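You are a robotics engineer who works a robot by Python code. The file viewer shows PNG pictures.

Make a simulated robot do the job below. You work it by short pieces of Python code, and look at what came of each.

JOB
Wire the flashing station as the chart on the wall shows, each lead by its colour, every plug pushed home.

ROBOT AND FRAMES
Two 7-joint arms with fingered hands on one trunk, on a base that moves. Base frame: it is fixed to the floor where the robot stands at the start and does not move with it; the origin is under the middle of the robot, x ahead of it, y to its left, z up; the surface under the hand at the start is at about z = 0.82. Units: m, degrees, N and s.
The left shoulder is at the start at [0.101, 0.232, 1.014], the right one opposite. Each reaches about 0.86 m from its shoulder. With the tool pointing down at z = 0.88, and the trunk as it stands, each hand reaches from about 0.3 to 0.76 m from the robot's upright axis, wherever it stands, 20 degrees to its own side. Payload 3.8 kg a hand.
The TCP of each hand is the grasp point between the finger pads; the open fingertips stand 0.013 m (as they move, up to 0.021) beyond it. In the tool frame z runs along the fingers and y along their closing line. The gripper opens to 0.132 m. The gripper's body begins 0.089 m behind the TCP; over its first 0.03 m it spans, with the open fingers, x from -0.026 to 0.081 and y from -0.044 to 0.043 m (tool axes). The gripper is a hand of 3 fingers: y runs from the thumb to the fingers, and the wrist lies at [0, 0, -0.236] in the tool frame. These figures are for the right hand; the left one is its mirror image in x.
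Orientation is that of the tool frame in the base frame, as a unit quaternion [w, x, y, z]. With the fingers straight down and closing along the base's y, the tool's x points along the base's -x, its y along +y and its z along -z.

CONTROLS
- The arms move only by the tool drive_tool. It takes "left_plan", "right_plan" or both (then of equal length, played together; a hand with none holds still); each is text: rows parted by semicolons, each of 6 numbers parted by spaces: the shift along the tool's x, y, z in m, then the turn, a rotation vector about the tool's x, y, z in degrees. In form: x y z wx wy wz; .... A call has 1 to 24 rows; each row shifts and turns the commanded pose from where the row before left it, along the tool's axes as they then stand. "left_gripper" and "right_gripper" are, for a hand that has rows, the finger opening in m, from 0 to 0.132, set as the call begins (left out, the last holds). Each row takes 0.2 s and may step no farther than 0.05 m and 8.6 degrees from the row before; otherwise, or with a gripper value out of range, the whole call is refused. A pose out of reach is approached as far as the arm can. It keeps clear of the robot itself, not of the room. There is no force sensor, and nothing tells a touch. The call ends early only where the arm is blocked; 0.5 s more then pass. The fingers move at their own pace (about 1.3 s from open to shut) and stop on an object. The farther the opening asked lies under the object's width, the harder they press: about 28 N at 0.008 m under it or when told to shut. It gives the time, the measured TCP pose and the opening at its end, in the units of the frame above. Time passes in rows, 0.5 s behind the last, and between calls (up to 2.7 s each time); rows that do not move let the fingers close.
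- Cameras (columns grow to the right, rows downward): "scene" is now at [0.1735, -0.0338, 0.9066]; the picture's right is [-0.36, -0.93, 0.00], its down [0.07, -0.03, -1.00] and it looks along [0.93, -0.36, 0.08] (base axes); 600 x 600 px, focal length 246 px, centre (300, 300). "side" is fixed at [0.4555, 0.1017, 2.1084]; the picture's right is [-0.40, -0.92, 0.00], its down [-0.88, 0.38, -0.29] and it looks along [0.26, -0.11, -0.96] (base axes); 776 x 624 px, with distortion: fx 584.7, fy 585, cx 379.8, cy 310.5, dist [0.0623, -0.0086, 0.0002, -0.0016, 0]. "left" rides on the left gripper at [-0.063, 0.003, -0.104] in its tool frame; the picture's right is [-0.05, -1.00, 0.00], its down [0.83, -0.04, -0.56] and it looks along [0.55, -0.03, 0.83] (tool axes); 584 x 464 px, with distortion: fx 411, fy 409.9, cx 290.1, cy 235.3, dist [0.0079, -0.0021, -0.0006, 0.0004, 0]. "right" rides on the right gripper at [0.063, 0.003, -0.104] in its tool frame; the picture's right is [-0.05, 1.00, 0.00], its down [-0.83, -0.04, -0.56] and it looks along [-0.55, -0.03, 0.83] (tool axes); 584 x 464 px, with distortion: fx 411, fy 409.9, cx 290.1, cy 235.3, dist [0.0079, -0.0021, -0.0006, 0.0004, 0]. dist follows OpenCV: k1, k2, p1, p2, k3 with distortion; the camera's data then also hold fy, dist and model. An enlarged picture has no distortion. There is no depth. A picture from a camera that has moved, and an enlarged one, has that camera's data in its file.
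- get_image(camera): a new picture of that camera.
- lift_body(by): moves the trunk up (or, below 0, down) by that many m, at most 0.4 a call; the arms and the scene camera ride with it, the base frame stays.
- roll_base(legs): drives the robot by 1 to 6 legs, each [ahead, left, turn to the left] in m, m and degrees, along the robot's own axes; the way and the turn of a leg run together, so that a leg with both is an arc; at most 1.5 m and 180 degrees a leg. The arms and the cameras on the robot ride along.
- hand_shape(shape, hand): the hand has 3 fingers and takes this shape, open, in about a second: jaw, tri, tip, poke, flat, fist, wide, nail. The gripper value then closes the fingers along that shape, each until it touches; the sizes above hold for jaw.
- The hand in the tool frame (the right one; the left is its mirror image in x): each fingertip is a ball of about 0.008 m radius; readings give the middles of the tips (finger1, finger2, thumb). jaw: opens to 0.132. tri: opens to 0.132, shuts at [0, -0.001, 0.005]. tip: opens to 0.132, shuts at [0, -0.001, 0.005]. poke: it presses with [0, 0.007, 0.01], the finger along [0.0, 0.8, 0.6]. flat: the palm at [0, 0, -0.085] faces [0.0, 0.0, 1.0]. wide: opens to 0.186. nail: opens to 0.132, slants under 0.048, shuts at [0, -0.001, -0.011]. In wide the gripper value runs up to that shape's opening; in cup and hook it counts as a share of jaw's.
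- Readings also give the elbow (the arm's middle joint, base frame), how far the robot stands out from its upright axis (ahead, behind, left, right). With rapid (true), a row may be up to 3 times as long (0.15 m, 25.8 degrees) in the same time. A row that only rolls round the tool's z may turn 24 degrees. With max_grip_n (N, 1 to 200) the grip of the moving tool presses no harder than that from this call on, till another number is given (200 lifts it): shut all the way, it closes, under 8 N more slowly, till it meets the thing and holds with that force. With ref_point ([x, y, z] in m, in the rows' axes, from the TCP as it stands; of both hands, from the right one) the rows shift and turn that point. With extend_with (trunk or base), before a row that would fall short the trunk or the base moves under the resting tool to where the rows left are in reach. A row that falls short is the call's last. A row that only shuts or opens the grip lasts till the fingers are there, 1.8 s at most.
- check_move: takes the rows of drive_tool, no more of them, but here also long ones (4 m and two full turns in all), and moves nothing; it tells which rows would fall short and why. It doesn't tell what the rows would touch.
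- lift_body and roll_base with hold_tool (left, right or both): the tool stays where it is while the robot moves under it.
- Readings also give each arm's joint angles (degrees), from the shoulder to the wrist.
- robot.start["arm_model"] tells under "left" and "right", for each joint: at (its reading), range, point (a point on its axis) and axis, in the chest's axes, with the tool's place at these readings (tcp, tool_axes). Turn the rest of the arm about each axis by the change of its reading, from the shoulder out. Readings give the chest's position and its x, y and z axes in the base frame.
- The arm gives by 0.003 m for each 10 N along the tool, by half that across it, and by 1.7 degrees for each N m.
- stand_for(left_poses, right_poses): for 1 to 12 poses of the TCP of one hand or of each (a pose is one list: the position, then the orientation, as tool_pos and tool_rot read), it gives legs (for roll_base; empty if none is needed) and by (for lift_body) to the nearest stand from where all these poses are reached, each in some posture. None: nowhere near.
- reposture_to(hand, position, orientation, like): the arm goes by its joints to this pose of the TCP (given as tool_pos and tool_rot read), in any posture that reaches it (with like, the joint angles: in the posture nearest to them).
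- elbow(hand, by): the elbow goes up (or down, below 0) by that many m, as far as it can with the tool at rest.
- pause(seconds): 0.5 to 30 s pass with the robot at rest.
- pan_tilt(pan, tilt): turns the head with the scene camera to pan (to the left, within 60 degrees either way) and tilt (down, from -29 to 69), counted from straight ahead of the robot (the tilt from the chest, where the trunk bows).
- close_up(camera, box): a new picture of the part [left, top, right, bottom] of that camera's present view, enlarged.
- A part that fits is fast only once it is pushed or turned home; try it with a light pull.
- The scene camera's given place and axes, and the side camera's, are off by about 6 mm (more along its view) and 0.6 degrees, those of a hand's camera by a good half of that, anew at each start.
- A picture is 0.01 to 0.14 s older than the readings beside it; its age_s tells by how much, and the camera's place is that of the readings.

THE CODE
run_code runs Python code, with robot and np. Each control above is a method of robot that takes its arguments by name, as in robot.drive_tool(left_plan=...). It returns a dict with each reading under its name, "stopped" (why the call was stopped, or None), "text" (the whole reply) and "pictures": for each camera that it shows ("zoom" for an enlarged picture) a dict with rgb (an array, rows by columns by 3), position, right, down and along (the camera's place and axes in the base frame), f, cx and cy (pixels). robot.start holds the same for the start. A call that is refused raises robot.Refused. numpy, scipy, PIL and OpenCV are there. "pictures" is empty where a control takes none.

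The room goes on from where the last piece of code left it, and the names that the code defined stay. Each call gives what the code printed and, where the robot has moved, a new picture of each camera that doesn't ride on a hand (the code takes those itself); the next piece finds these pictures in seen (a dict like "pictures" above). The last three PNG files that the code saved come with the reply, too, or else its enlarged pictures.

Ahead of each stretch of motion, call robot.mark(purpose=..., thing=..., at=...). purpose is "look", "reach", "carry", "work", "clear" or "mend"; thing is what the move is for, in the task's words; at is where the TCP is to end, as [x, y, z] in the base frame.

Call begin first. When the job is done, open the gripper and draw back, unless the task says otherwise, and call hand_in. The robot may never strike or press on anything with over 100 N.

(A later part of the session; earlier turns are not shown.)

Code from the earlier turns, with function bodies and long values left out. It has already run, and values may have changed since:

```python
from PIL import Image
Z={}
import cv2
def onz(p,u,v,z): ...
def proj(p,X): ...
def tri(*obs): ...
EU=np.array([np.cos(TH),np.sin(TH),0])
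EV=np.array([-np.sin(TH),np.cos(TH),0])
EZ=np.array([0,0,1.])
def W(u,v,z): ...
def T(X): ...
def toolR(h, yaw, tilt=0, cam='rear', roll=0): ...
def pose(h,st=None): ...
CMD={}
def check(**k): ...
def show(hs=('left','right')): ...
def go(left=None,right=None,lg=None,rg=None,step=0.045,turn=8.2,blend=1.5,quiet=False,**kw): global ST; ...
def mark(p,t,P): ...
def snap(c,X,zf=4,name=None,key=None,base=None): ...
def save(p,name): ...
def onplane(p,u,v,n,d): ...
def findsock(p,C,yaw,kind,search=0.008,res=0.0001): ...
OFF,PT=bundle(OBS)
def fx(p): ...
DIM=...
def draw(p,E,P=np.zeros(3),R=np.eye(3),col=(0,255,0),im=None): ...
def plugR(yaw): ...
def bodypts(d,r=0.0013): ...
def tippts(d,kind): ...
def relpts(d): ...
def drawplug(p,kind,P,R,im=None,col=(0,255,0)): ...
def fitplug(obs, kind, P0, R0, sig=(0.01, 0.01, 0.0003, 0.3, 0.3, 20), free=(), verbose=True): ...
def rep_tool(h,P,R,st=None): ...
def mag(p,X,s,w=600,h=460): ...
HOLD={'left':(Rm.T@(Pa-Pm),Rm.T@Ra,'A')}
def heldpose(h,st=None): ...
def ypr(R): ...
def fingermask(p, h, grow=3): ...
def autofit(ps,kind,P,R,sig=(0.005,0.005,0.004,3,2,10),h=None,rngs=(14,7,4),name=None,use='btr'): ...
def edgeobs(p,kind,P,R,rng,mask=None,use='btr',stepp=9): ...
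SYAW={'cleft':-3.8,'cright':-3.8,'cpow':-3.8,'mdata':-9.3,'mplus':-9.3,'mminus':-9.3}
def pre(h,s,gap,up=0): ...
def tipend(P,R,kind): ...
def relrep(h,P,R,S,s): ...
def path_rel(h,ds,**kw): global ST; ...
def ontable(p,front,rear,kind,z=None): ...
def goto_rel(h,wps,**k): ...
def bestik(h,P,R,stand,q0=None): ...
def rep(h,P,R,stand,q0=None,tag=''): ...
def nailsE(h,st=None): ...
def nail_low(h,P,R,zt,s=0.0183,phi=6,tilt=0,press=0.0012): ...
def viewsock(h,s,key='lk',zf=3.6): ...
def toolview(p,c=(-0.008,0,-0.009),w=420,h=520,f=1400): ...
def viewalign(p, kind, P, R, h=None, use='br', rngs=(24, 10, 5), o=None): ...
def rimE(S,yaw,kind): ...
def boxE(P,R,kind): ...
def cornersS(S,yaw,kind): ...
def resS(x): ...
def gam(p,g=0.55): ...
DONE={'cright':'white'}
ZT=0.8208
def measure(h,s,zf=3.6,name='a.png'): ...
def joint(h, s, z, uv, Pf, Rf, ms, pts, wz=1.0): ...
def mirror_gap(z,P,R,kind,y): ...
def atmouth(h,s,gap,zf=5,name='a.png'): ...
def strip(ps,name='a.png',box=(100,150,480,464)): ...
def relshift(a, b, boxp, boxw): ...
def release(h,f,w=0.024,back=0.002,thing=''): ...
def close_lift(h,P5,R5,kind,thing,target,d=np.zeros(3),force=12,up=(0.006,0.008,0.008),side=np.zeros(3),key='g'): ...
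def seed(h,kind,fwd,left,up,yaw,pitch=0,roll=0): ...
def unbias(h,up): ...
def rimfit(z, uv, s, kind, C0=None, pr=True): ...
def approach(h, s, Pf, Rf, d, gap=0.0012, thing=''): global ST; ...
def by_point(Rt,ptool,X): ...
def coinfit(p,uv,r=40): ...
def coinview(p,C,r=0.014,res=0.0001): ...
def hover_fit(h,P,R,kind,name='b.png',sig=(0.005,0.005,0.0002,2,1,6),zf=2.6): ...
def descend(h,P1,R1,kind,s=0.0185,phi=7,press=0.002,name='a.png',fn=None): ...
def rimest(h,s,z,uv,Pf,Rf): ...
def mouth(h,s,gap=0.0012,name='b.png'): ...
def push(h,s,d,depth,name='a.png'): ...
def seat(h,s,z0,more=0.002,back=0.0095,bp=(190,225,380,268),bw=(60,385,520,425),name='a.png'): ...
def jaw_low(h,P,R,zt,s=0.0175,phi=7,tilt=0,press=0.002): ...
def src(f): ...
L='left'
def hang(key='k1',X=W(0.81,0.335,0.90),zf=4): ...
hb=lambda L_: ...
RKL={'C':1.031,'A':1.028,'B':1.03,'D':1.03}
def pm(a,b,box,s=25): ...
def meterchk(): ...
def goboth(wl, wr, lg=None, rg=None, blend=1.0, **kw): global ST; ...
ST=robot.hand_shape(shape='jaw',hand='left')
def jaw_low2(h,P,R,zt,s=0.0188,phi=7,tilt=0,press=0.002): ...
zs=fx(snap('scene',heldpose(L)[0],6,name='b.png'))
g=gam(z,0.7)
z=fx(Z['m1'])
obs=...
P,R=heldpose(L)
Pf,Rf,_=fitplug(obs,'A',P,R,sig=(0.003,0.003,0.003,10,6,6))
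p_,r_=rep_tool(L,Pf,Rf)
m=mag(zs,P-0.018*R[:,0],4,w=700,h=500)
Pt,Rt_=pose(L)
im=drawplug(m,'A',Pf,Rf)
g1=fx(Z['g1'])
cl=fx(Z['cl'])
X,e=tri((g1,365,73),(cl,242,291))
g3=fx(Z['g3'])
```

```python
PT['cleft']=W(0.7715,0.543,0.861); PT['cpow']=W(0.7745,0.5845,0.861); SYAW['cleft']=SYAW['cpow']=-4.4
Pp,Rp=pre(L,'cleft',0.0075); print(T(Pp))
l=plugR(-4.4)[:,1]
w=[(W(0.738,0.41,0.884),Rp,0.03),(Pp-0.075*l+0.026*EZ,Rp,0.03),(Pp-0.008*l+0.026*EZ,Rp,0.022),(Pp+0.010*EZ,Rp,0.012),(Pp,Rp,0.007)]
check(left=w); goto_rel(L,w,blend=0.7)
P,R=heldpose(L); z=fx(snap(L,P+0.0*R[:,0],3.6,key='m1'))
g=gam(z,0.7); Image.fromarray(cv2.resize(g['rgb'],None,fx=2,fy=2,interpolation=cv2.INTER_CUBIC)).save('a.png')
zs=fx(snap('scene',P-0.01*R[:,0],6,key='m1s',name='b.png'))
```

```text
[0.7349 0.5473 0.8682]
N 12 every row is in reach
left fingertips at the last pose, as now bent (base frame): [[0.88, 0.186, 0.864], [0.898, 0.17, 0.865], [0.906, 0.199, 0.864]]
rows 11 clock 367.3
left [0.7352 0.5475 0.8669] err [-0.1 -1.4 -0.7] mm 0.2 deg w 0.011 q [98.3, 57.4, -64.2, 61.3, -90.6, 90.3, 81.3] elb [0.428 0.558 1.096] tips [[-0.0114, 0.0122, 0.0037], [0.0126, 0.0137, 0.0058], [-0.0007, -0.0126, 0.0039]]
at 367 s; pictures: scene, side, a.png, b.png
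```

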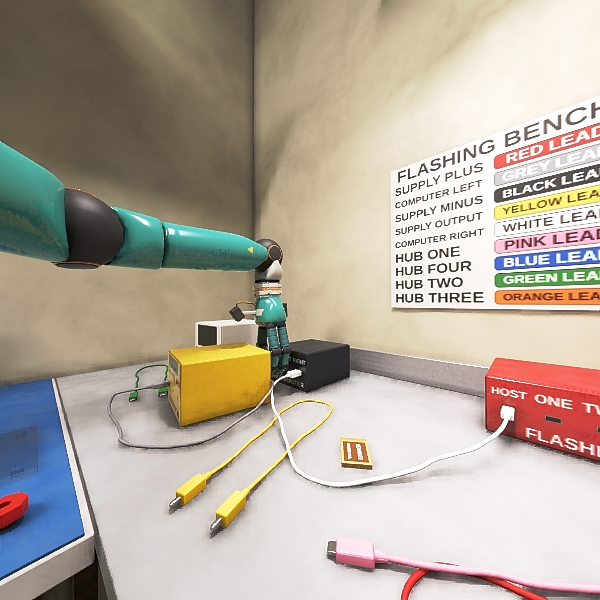

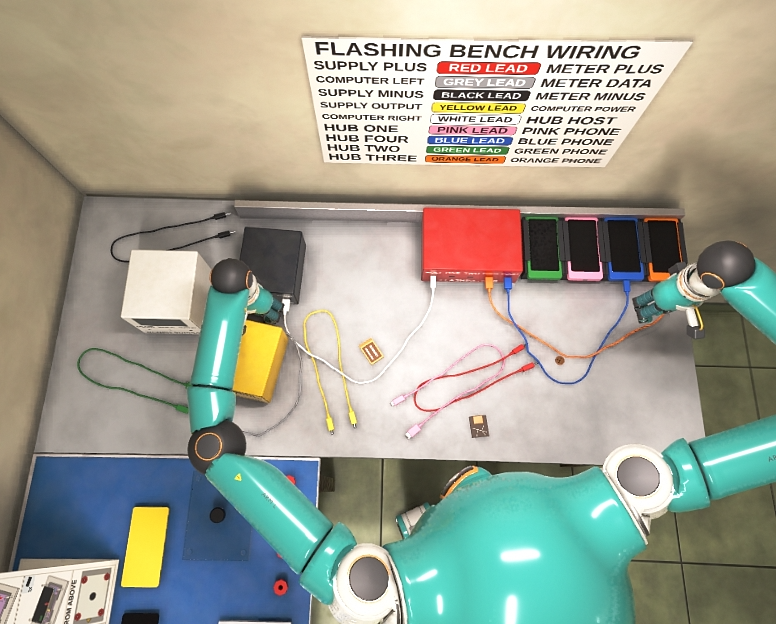

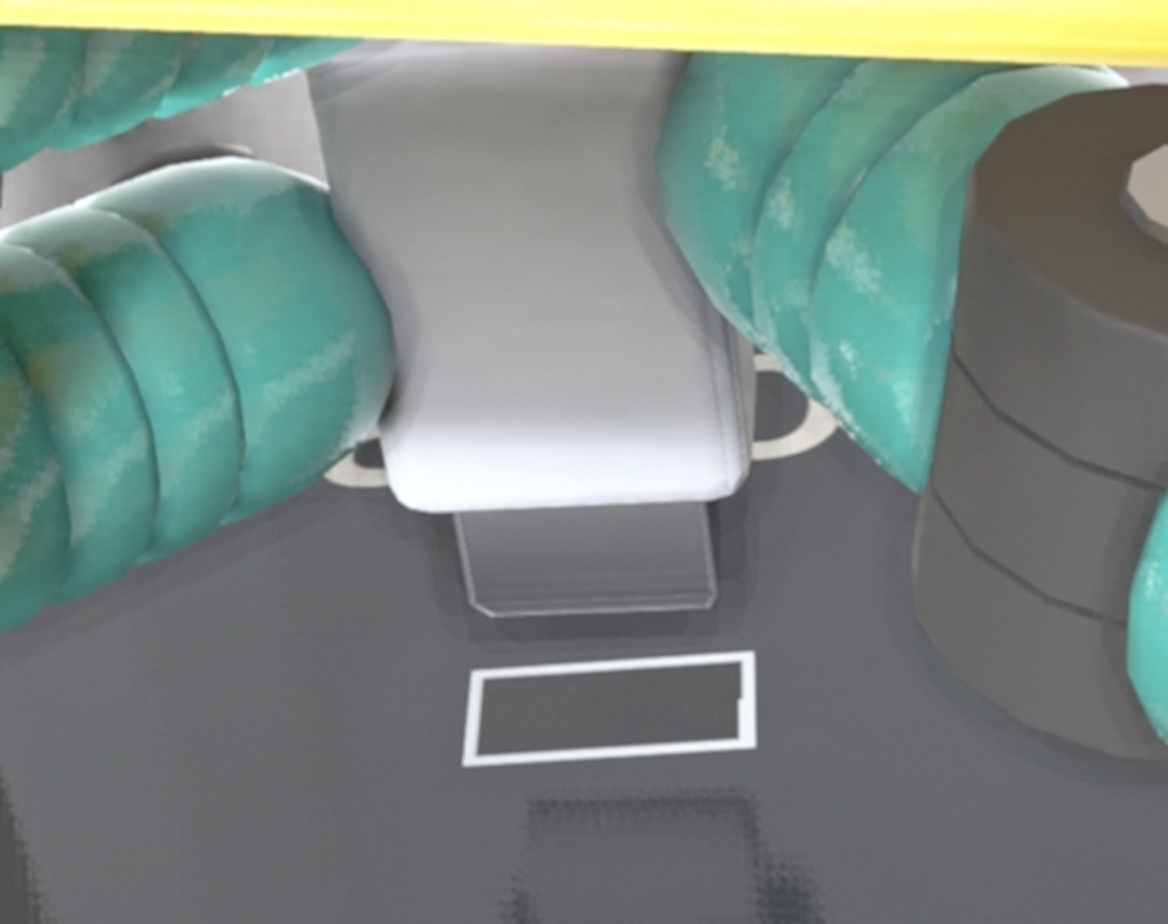

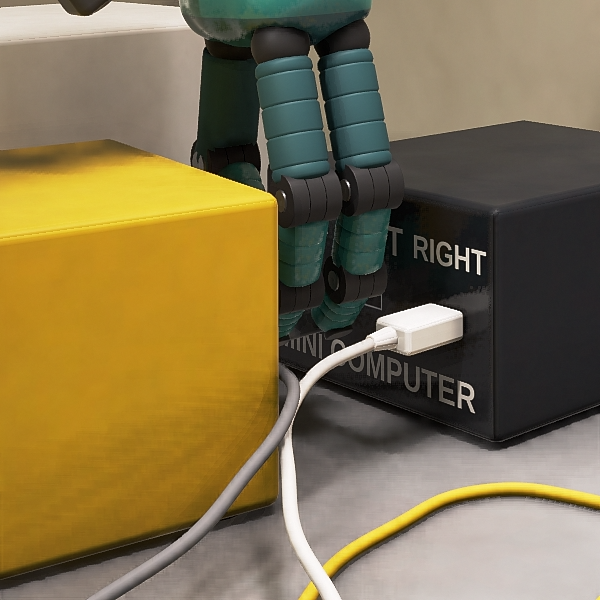

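```python
obs=[(z,{'b':hb([(308,80),(318,135),(328,185),(381,435),(390,485),(440,513),(580,506),(705,500),(750,460),(754,400),(754,360)]),'t':hb([(456,525),(468,595),(500,617),(600,613),(700,609),(716,590),(709,520)])})]
P,R=heldpose(L)
Pf,Rf,_=fitplug(obs,'A',P,R,sig=(0.003,0.003,0.0005,4,2,4)); p_,r_=rep_tool(L,Pf,Rf); print(ypr(Rf).round(1))
uv,X,sc,im=findsock(z,PT['cleft'],SYAW['cleft'],'A'); print(uv,sc); relrep(L,Pf,Rf,X,'cleft')
Sr=rimfit(z,uv,'cleft','A'); c=np.array(z['position'])
for k in (1.0,1.028): relrep(L,Pf,Rf,c+(Sr-c)*k,'cleft')
g_=mirror_gap(z,Pf,Rf,'A',400); print('mirror gap',g_)
Rs=plugR(SYAW['cleft']); Sm=onplane(z,*uv,Rs[:,0],Rs[:,0]@(tipend(Pf,Rf,'A')+g_*Rs[:,0])); dm=relrep(L,Pf,Rf,Sm,'cleft'); print('RK',np.linalg.norm(Sm-c)/np.linalg.norm(Sr-c),T(Sm))
g=gam(z,0.7); save(draw(g,rimE(Sm,SYAW['cleft'],'A'),im=drawplug(g,'A',Pf,Rf)),'a.png')
```

```text
fit dx [ 0.46 -0.07 -0.22] [1.1 0.6 0.4] sd [0.41 0.08 0.48] [0.9 0.6 0.3] {} res px [-0.1  0.4  0.3 -1.4 -1.   0.  -0.   0.1 -1.4  0.   0.3 -0.2  0.2 -0.4 -0.1  0.1  1.2 -3.7]
in hand: front face fwd/left/up mm [19.51  2.02 -7.93] yaw/pitch(down+)/roll [9.7 1.8 3.9]
[-4.2  0.2  1.2]
[305.2933 354.0442] 1.2614959478378296
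socket from tip: ahead/left/up mm [ 6.78 -0.21  0.14] plug yaw/pitch/roll [0.2 0.2 1.2]
rim by size [0.7684 0.5435 0.8629] n 24 rms 0.42
socket from tip: ahead/left/up mm [3.68 0.13 3.34] plug yaw/pitch/roll [0.2 0.2 1.2]
socket from tip: ahead/left/up mm [ 6.48 -0.25  0.38] plug yaw/pitch/roll [0.2 0.2 1.2]
mirror gap 0.006150578113862684
socket from tip: ahead/left/up mm [ 6.15 -0.12  0.8 ] plug yaw/pitch/roll [0.2 0.2 1.2]
RK 1.0242713607616694 [0.7709 0.543  0.8604]
at 367 s; pictures: a.png
```

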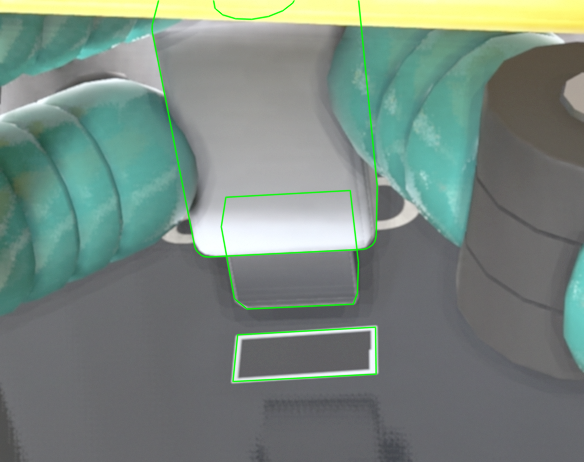

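```python
SYAW['cleft']=SYAW['cpow']=-3.9
d=np.array([0.0064,-0.0002,0.0005])
S=approach(L,'cleft',Pf,Rf,d,gap=0.0014,thing='grey lead, large plug')
def lmouth(h,s,gap=0.0014,zf=4.6,rk=None):
    k=HOLD[h][2]; P,R=heldpose(h); z=fx(snap(h,P+0.002*R[:,0],zf,key='m1')); za=viewalign(z,k,P,R,h,'bt',rngs=(10,6,4))
    Rs=plugR(SYAW.get(s,0)); uv,X,sc,im=findsock(za,tipend(P,R,k)+gap*Rs[:,0],SYAW.get(s,0),k,search=0.003); print('score %.2f'%sc); d=relrep(h,P,R,X,s)
    Sr=rimfit(za,uv,s,k,C0=X,pr=False); c=np.array(za['position']); d2=relrep(h,P,R,c+(Sr-c)*(rk or RKL[k]),s)
    g=gam(za,0.7); im=np.hstack([g['rgb'],draw(g,rimE(X,SYAW.get(s,0),k),im=drawplug(g,k,P,R))]); Image.fromarray(cv2.resize(im,None,fx=1.4,fy=1.4,interpolation=cv2.INTER_CUBIC)).save('a.png')
    return za,P,R,uv,d,d2
za,P,R,uv,d1,d2=lmouth(L,'cleft')
```

```text
left [0.7407 0.5476 0.8684] err [ 0.5 -0.7  0.4] mm 0.3 deg w 0.011 q [98.8, 56.0, -63.9, 58.1, -89.9, 90.7, 80.0] elb [0.44  0.553 1.094] tips [[-0.0114, 0.0122, 0.0037], [0.0126, 0.0137, 0.0058], [-0.0007, -0.0126, 0.0039]]
shift [-0.6  0.4] n 90 in 69
score 1.03
socket from tip: ahead/left/up mm [ 1.4  -0.85 -0.05] plug yaw/pitch/roll [0.3 0.4 0. ]
socket from tip: ahead/left/up mm [ 1.5  -0.91 -0.36] plug yaw/pitch/roll [0.3 0.4 0. ]
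at 368 s; pictures: scene, side, a.png
```

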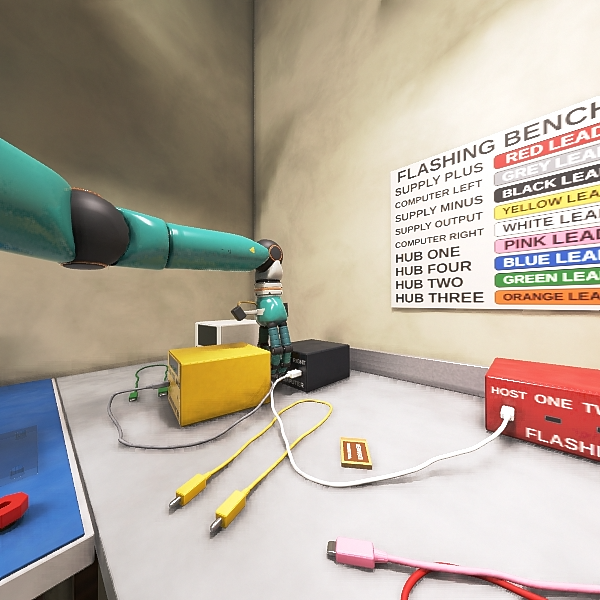

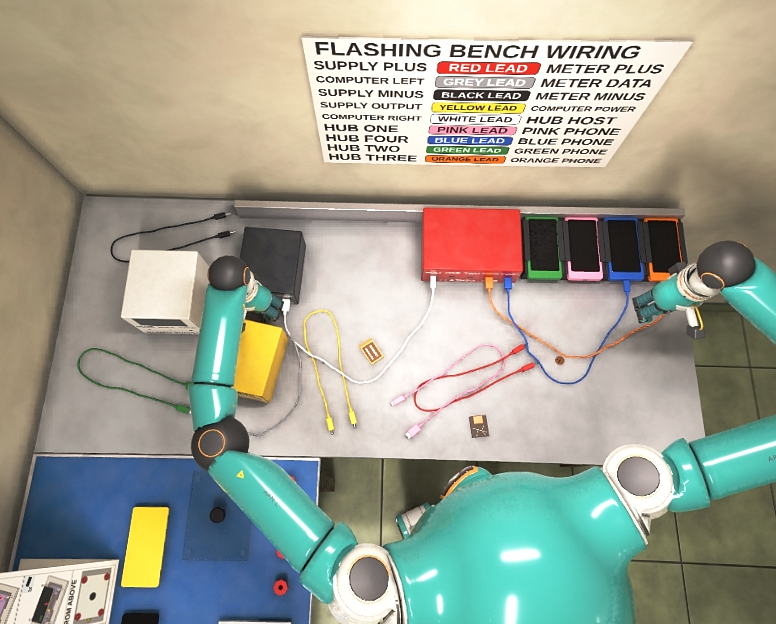

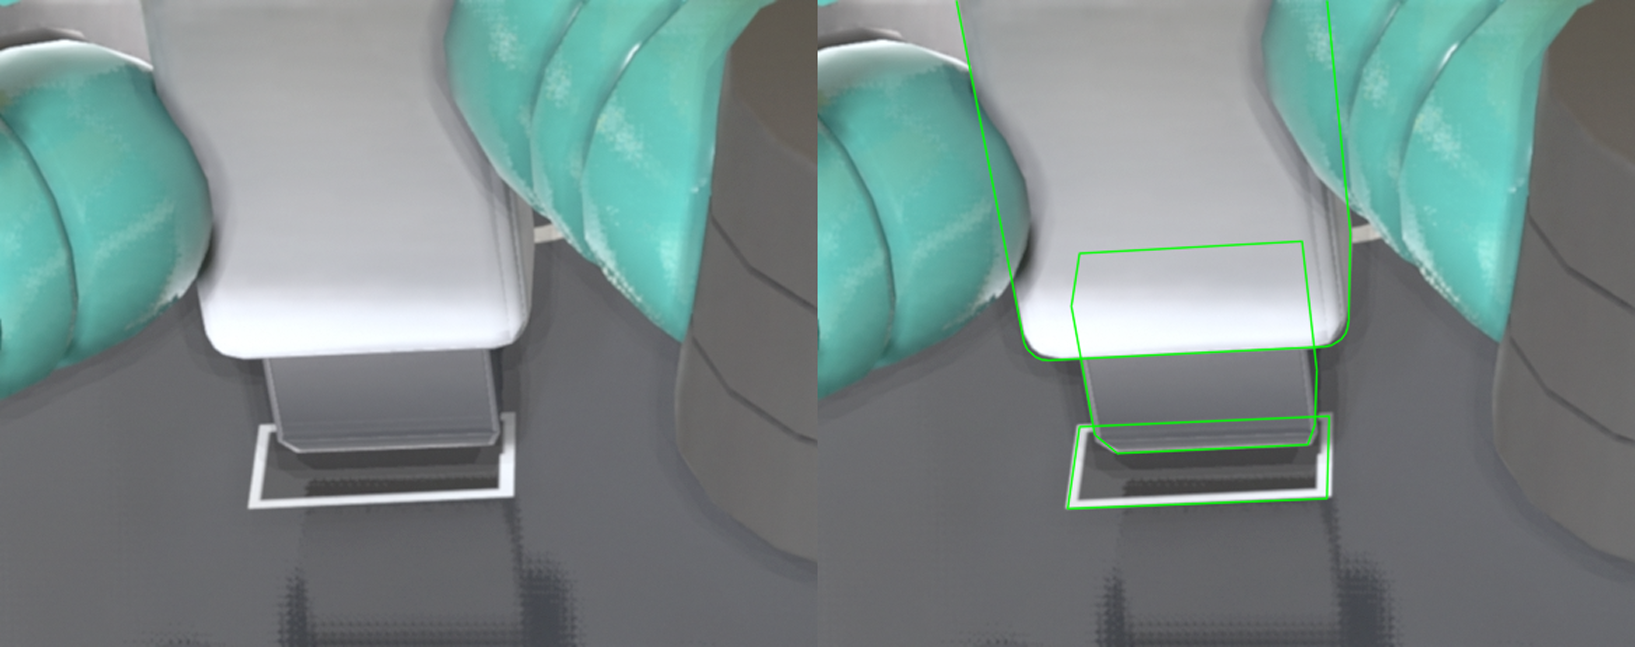

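```python
print(mirror_gap(za,P,R,'A',343))
z0=push(L,'cleft',np.array([0.0011,-0.00075,0.0001]),0.0145)
def compchk():
    zz=snap('side',W(0.62,0.56,0.86),3.6,key='g3'); a=Z['g1']['rgb']; b=Z['g3']['rgb']
    print('computer px',pm(a,b,(505,20,570,110)),'meter',[pm(a,b,box) for box in [(455,170,505,205),(410,425,455,470)]])
compchk()
zs=fx(snap('scene',PT['cleft']-0.01*EU,6,key='m1s',name='b.png'))
```

```text
0.0008189125396625038
left [0.7516 0.5476 0.8679] err [-4.1  1.1 -0.2] mm 0.6 deg w 0.0109 q [100.3, 52.9, -64.4, 52.3, -90.4, 91.2, 77.6] elb [0.453 0.537 1.097] tips [[-0.0114, 0.0122, 0.0037], [0.0116, 0.0144, 0.0061], [-0.0007, -0.0126, 0.0039]]
computer px (np.int64(0), np.int64(0), 1.0) meter [(np.int64(1), np.int64(-3), 0.92), (np.int64(-3), np.int64(-4), 0.91)]
at 370 s; pictures: scene, side, a.png, b.png
```

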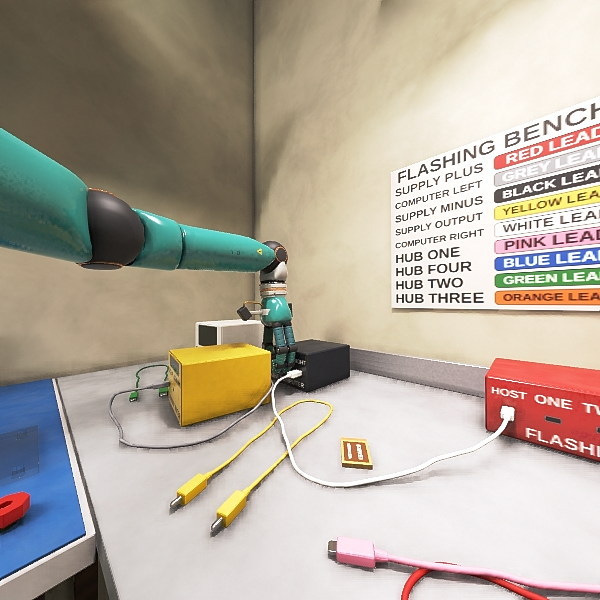

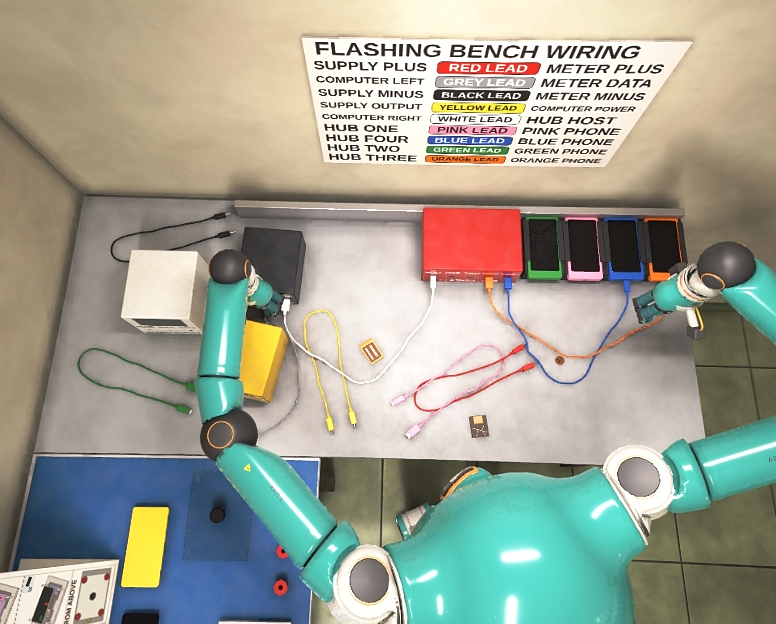

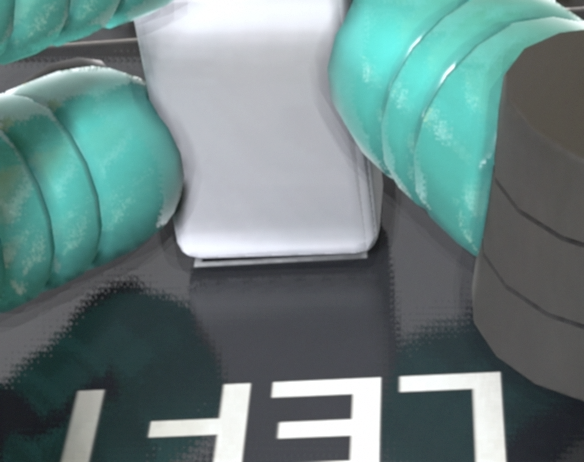

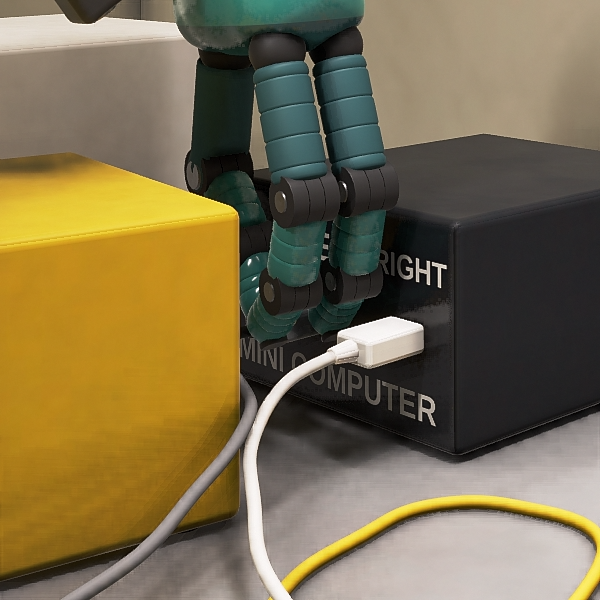

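```python
f=plugR(SYAW['cleft'])[:,0]
path_rel(L,[0.003*f]); show((L,)); z1,_=viewsock(L,'cleft',zf=4); compchk()
def cmpv(zl,box=(150,205,430,320),name='a.png'):
    x0,y0,x1,y1=box
    Image.fromarray(np.vstack([cv2.resize(gam(zz,0.65)['rgb'][y0:y1,x0:x1],None,fx=3,fy=3,interpolation=cv2.INTER_CUBIC) for zz in zl])).save(name)
cmpv([z0,z1]); print(relshift(z0,z1,(200,215,365,254),(60,365,500,450)))
```

```text
left [0.7536 0.5476 0.867 ] err [-5.2  1.3 -1.1] mm 0.7 deg w 0.0109 q [100.6, 52.2, -64.6, 51.1, -90.5, 91.3, 77.1] elb [0.457 0.539 1.095] tips [[-0.0114, 0.0122, 0.0037], [0.012, 0.0147, 0.0056], [-0.0007, -0.0126, 0.0039]]
computer px (np.int64(0), np.int64(0), 1.0) meter [(np.int64(1), np.int64(-3), 0.92), (np.int64(-3), np.int64(-4), 0.92)]
[(np.int64(-5), np.int64(-4), 0.94), (np.int64(-2), np.int64(-15), 0.99)]
at 370 s; pictures: scene, side, a.png
```

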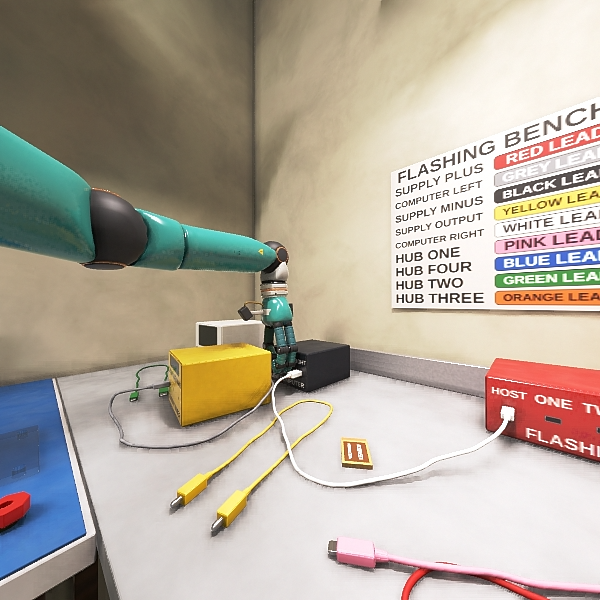

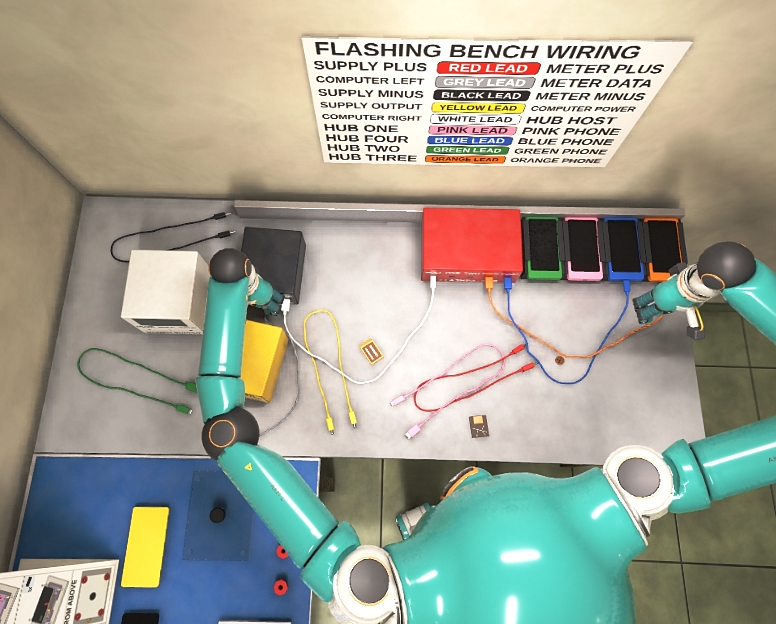

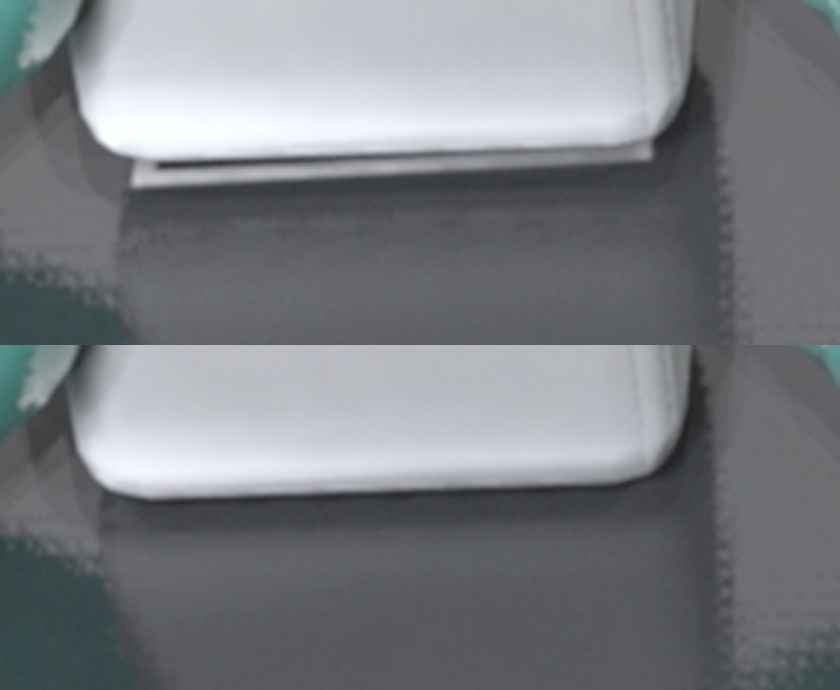

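```python
path_rel(L,[0.0015*f]); show((L,)); z2,_=viewsock(L,'cleft',zf=4); compchk()
path_rel(L,[-0.005*f,-0.0048*f]); show((L,)); z3,_=viewsock(L,'cleft',zf=4); compchk()
cmpv([z1,z2,z3])
for zz in (z2,z3): print(relshift(z1,zz,(200,210,365,250),(60,350,500,440)))
```

```text
left [0.7538 0.5475 0.867 ] err [-6.5  1.3 -1.1] mm 0.7 deg w 0.0109 q [100.7, 52.0, -64.6, 50.8, -90.6, 91.4, 77.0] elb [0.456 0.535 1.098] tips [[-0.0114, 0.0122, 0.0037], [0.012, 0.0147, 0.0056], [-0.0007, -0.0126, 0.0039]]
computer px (np.int64(0), np.int64(0), 1.0) meter [(np.int64(1), np.int64(-3), 0.93), (np.int64(-3), np.int64(-4), 0.92)]
left [0.7506 0.5464 0.8683] err [ 0.1 -0.4  0.2] mm 0.2 deg w 0.0106 q [99.9, 53.8, -64.3, 54.2, -90.4, 90.7, 78.5] elb [0.449 0.545 1.097] tips [[-0.0114, 0.0122, 0.0037], [0.0123, 0.014, 0.0062], [-0.0003, -0.0143, 0.0042]]
computer px (np.int64(0), np.int64(0), 1.0) meter [(np.int64(1), np.int64(-3), 0.92), (np.int64(-3), np.int64(-4), 0.91)]
[(np.int64(-2), np.int64(-2), 0.99), (np.int64(-2), np.int64(-2), 1.0)]
[(np.int64(11), np.int64(7), 0.86), (np.int64(10), np.int64(8), 0.99)]
at 371 s; pictures: scene, side, a.png
```

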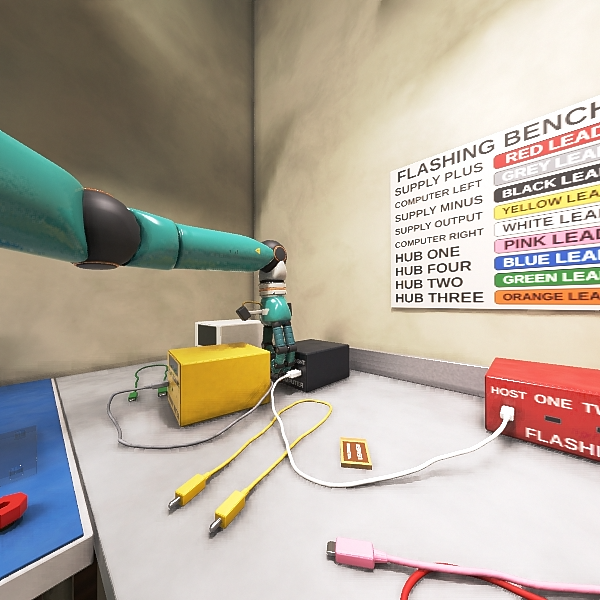

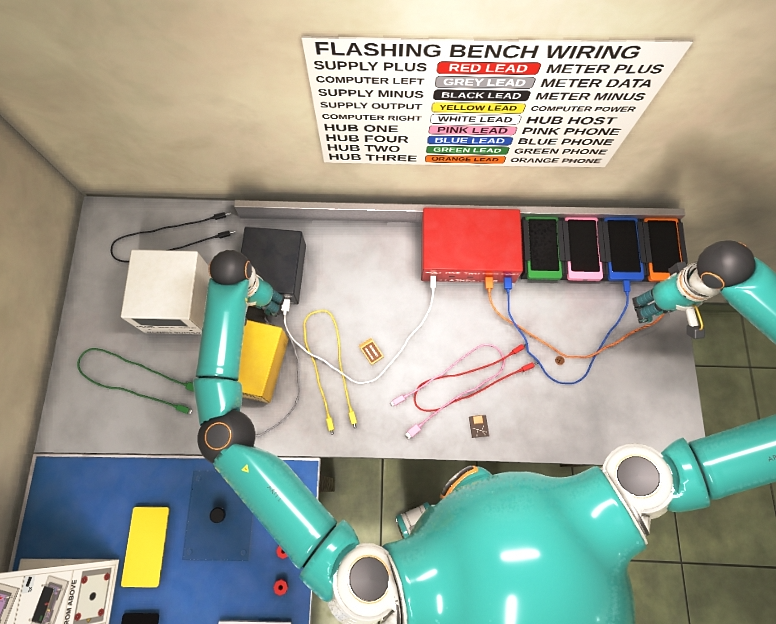

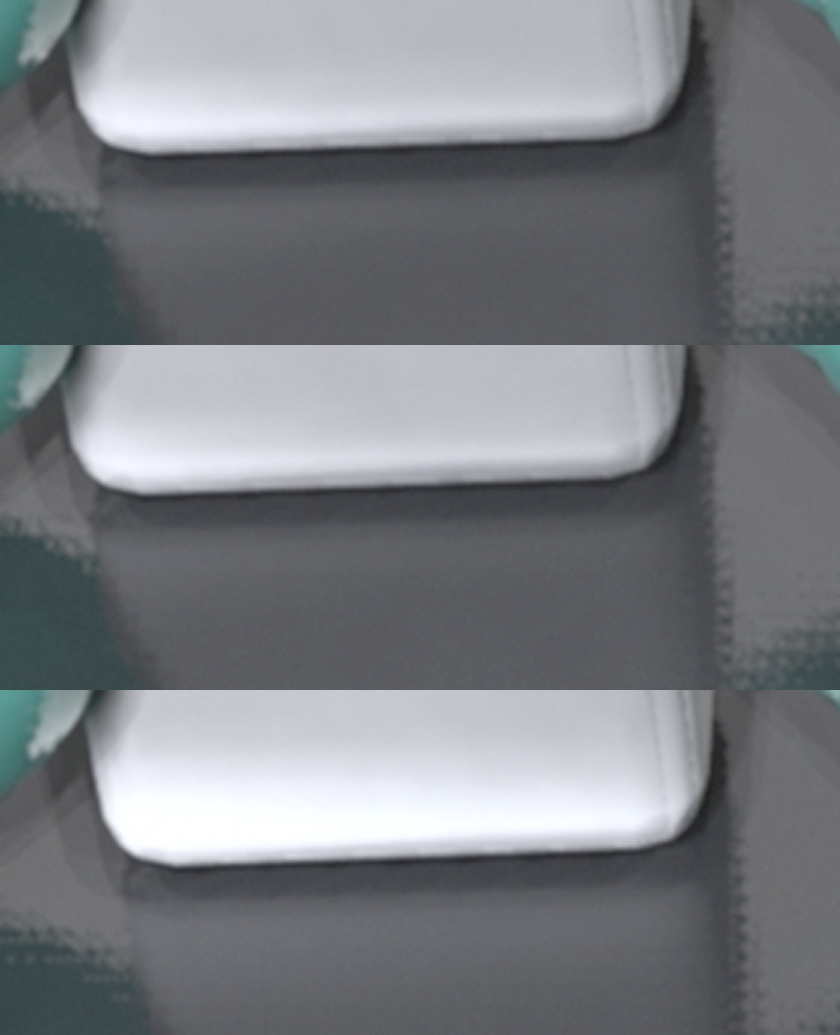

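```python
path_rel(L,[-0.002*f]); show((L,)); z4,_=viewsock(L,'cleft',zf=4)
cmpv([z3,z4]); print(relshift(z3,z4,(210,215,375,257),(70,360,510,445)))
zr=fx(snap('side',W(0.645,-0.01,0.83),6,name='b.png',key='r1'))
```

```text
left [0.75   0.5458 0.8694] err [ 1.5 -1.2  1.3] mm 0.2 deg w 0.01 q [99.8, 54.0, -64.2, 54.8, -90.3, 90.5, 78.8] elb [0.445 0.544 1.097] tips [[-0.0127, 0.0107, 0.0032], [0.0125, 0.0142, 0.0046], [-0.0003, -0.0143, 0.0042]]
[(np.int64(10), np.int64(2), 0.99), (np.int64(10), np.int64(3), 0.99)]
at 372 s; pictures: scene, side, a.png, b.png
```

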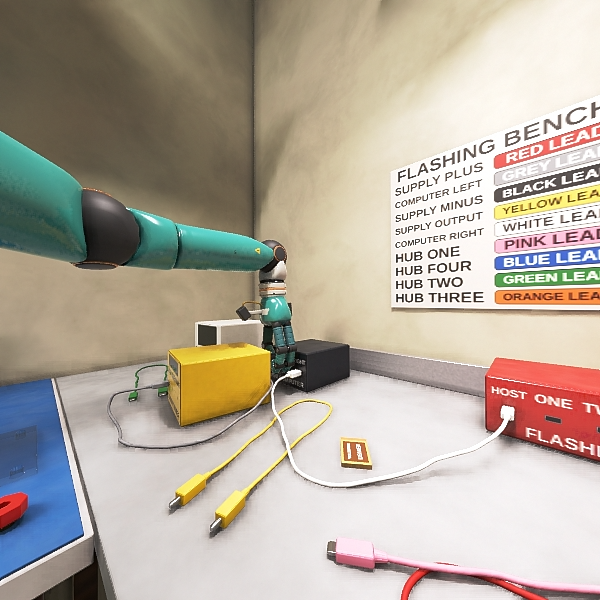

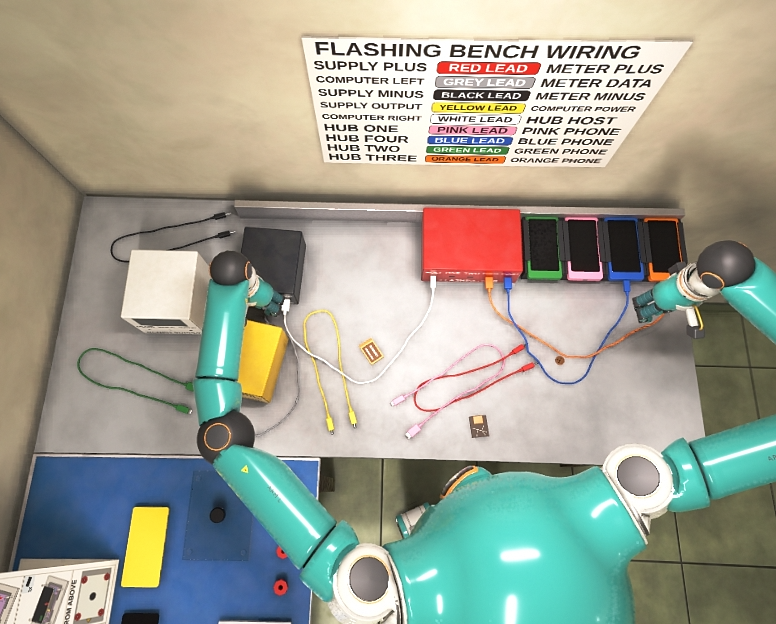

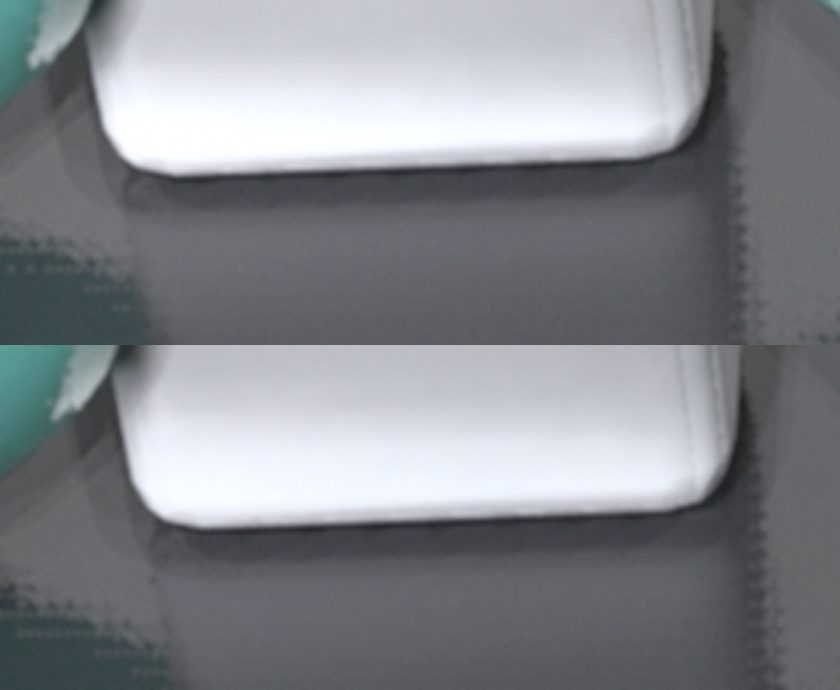

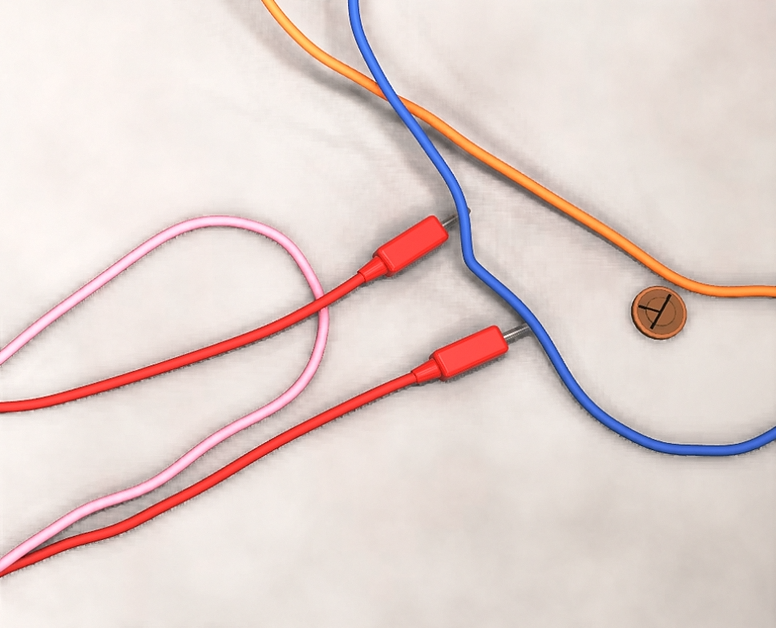

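```python
DONE['cleft']='grey'
P,R=ontable(zr,(440,225),(384,262),'B'); print(T(P).round(4),ypr(R).round(1))
Pg,Rg=jaw_low2(L,P,R,ZT,s=0.0188+0.006,phi=7)
Pc,Rc=CMD[L]; HOLD.pop(L,None)
mark('clear','grey lead, large plug',Pc+0.08*EZ)
w0=[(Pc+0.0008*f,Rc,0.0005),(Pc+0.02*EZ-0.001*f,Rc,0.012),(Pc+0.085*EZ-0.008*f,Rc,0.03)]
w=[(W(0.72,0.40,0.975),toolR(L,-25)),(Pg+0.09*EZ+0.05*EV,Rg),(Pg+0.05*EZ,Rg,0.03),(Pg+0.028*EZ,Rg,0.016)]
check(left=w0+w)
go(left=w0,lg=0.021,blend=0.8)
mark('reach','red lead, first plug',Pg)
go(left=w,lg=0.019,blend=1.4)
z=fx(snap(L,P-0.008*R[:,0],2.8,key='hv',name='a.png'))
```

```text
[ 0.6799 -0.0314  0.8263] [-55.9   0.    0. ]
N 23 every row is in reach
left fingertips at the last pose, as now bent (base frame): [[0.588, -0.278, 0.857], [0.586, -0.302, 0.856], [0.613, -0.289, 0.857]]
rows 7 clock 374.0
left [0.7416 0.5455 0.9549] err [ 1.1 -2.1  1.8] mm 0.2 deg w 0.0221 q [107.0, 56.8, -62.8, 55.5, -88.4, 99.2, 79.7] elb [0.445 0.546 1.134] tips [[-0.0119, 0.0194, 0.0047], [0.0116, 0.0192, 0.0052], [-0.0001, -0.0198, 0.0038]]
rows 17 clock 378.0
left [ 0.6675 -0.0123  0.8597] err [ 2.2 -1.  -0.5] mm 0.2 deg w 0.0205 q [116.0, 1.5, -72.4, 70.4, -93.9, 90.9, 99.5] elb [0.55  0.261 1.096] tips [[-0.0121, 0.0167, 0.0049], [0.0112, 0.0169, 0.0052], [-0.001, -0.0189, 0.0042]]
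at 378 s; pictures: scene, side, a.png
```

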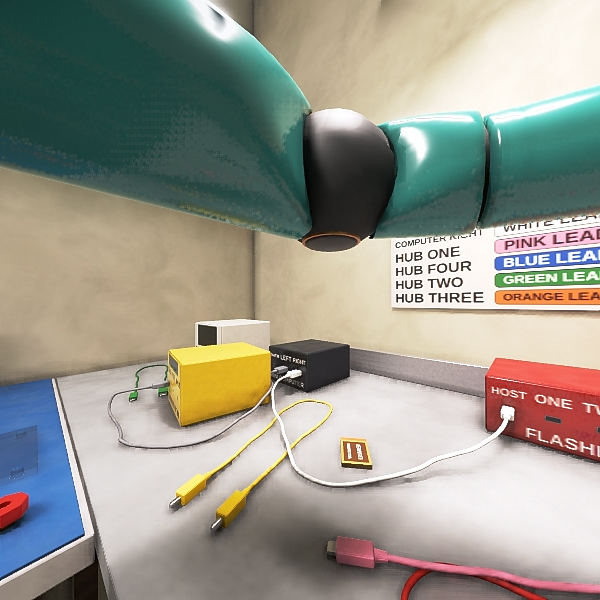

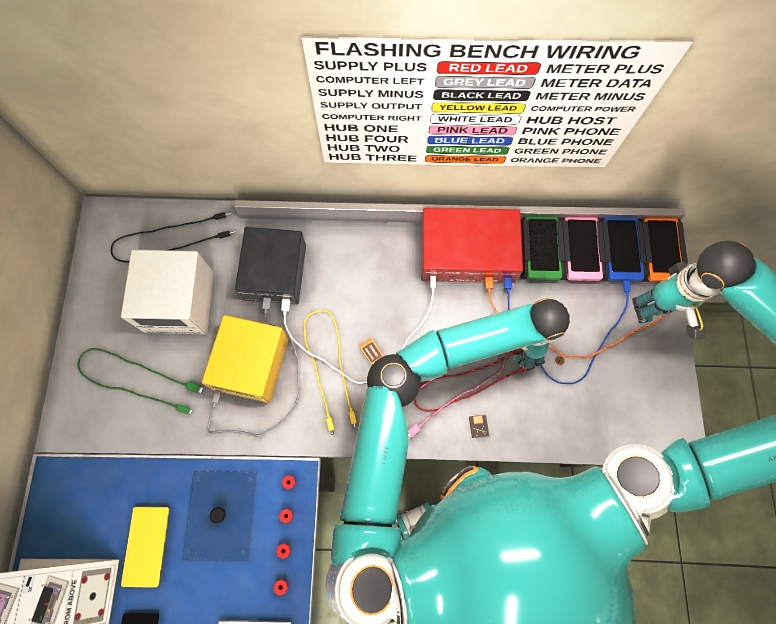

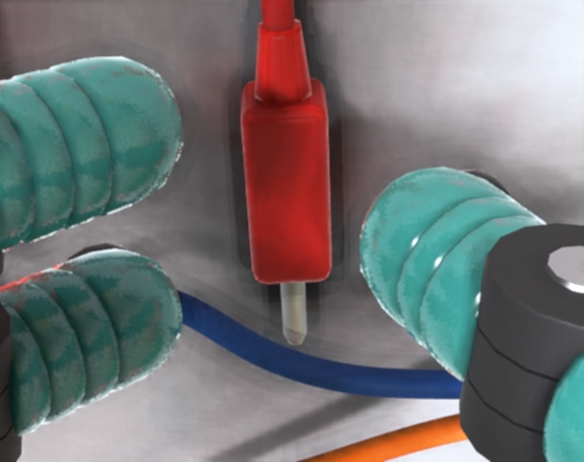

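```python
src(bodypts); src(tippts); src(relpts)
P1,R1=autofit(z,'B',P,R,h=L,sig=(0.005,0.005,0.0002,2,1,6),rngs=(30,14,7,4),name='a.png'); print(T(P1).round(4),ypr(R1).round(1))
o=edgeobs(z,'B',P1,R1,8,fingermask(z,L))
P2,R2,dm=fitplug([(z,o)],'B',P1,R1,sig=(0.003,0.003,0.0001,0.5,0.5,3),free=('W','H','Lt','Wt','L'),verbose=False); print(dm,T(P2))
Image.fromarray(cv2.resize(gam(z,0.7)['rgb'][0:400,180:400],None,fx=2.5,fy=2.5,interpolation=cv2.INTER_CUBIC)).save('b.png')
```

```text
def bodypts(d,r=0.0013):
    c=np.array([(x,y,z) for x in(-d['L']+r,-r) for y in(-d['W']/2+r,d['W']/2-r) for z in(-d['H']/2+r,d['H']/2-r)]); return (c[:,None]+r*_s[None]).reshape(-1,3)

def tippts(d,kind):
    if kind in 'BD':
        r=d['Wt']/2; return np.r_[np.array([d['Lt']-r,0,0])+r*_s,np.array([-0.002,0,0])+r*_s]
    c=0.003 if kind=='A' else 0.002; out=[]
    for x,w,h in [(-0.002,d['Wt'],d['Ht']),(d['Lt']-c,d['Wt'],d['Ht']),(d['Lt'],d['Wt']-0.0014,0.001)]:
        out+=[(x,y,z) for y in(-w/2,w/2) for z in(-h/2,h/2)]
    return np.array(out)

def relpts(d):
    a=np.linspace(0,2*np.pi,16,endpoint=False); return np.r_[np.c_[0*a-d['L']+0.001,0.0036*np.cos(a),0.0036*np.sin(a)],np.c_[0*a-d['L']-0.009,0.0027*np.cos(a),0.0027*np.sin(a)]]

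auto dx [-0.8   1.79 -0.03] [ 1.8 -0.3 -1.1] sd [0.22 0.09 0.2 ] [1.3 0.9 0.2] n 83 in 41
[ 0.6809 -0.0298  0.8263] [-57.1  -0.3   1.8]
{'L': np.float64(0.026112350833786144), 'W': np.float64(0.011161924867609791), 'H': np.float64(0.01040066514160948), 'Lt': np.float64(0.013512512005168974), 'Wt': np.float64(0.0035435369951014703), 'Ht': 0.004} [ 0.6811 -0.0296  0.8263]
at 378 s; pictures: a.png, b.png
```

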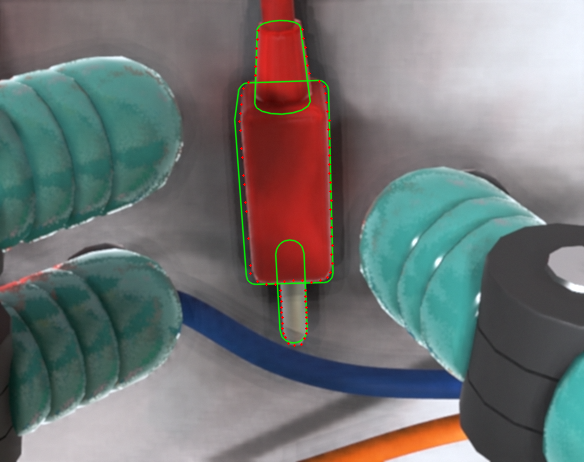

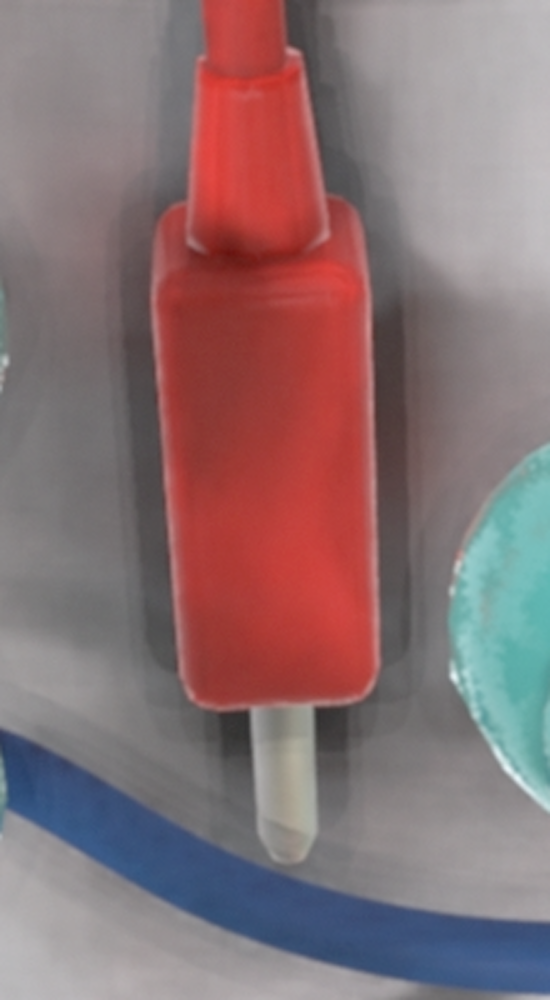

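```python
DIM['B']=dict(L=0.026,W=0.011,H=0.011,Lt=0.014,Wt=0.004,Ht=0.004)
_tip0=tippts
def tippts(d,kind):
    if kind in 'BD':
        r=d['Wt']/2; a=np.linspace(0,2*np.pi,20,endpoint=False); c=d.get('c',0.003); re=d.get('re',0.001)
        return np.concatenate([np.c_[0*a+x,rr*np.cos(a),rr*np.sin(a)] for x,rr in ((-0.002,r),(d['Lt']-c,r),(d['Lt'],re))])
    return _tip0(d,kind)
P1,R1=autofit(z,'B',P1,R1,h=L,sig=(0.005,0.005,0.0002,2,1,6),rngs=(14,7,4),name='a.png'); print(T(P1).round(4),ypr(R1).round(1))
o=edgeobs(z,'B',P1,R1,5,fingermask(z,L))
P2,R2,dm=fitplug([(z,o)],'B',P1,R1,sig=(0.003,0.003,0.0001,0.5,0.5,3),free=('W','Lt','Wt','L'),verbose=False); print(dm)
for uv in [(182,308),(240,345),(300,372),(380,383)]:
    print([(R1.T@(onz(z,*uv,zz)-P1)*1000).round()[:2] for zz in (0.825,0.835)])
for uv in [(466,240),(470,262),(500,290),(530,325)]: print('side',(R1.T@(onz(zr,*uv,0.83)+P1-P-P1)*1000).round()[:2])
```

```text
auto dx [-0.33  0.34  0.  ] [0.8 0.2 0.2] sd [0.23 0.07 0.2 ] [0.8 0.9 0.2] n 93 in 74
[ 0.681  -0.0293  0.8263] [-56.8  -0.1   2.7]
{'L': np.float64(0.025893926454728433), 'W': np.float64(0.011051548186617976), 'H': 0.011, 'Lt': np.float64(0.0136621323675533), 'Wt': np.float64(0.003648207795038885), 'Ht': 0.004}
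[array([  7., -17.]), array([  1., -15.])]
[array([15., -9.]), array([ 7., -7.])]
[array([20.,  0.]), array([13.,  1.])]
[array([23., 12.]), array([15., 12.])]
side [ 5. -9.]
side [  2. -17.]
side [  5. -31.]
side [  6. -48.]
at 378 s; pictures: a.png
```

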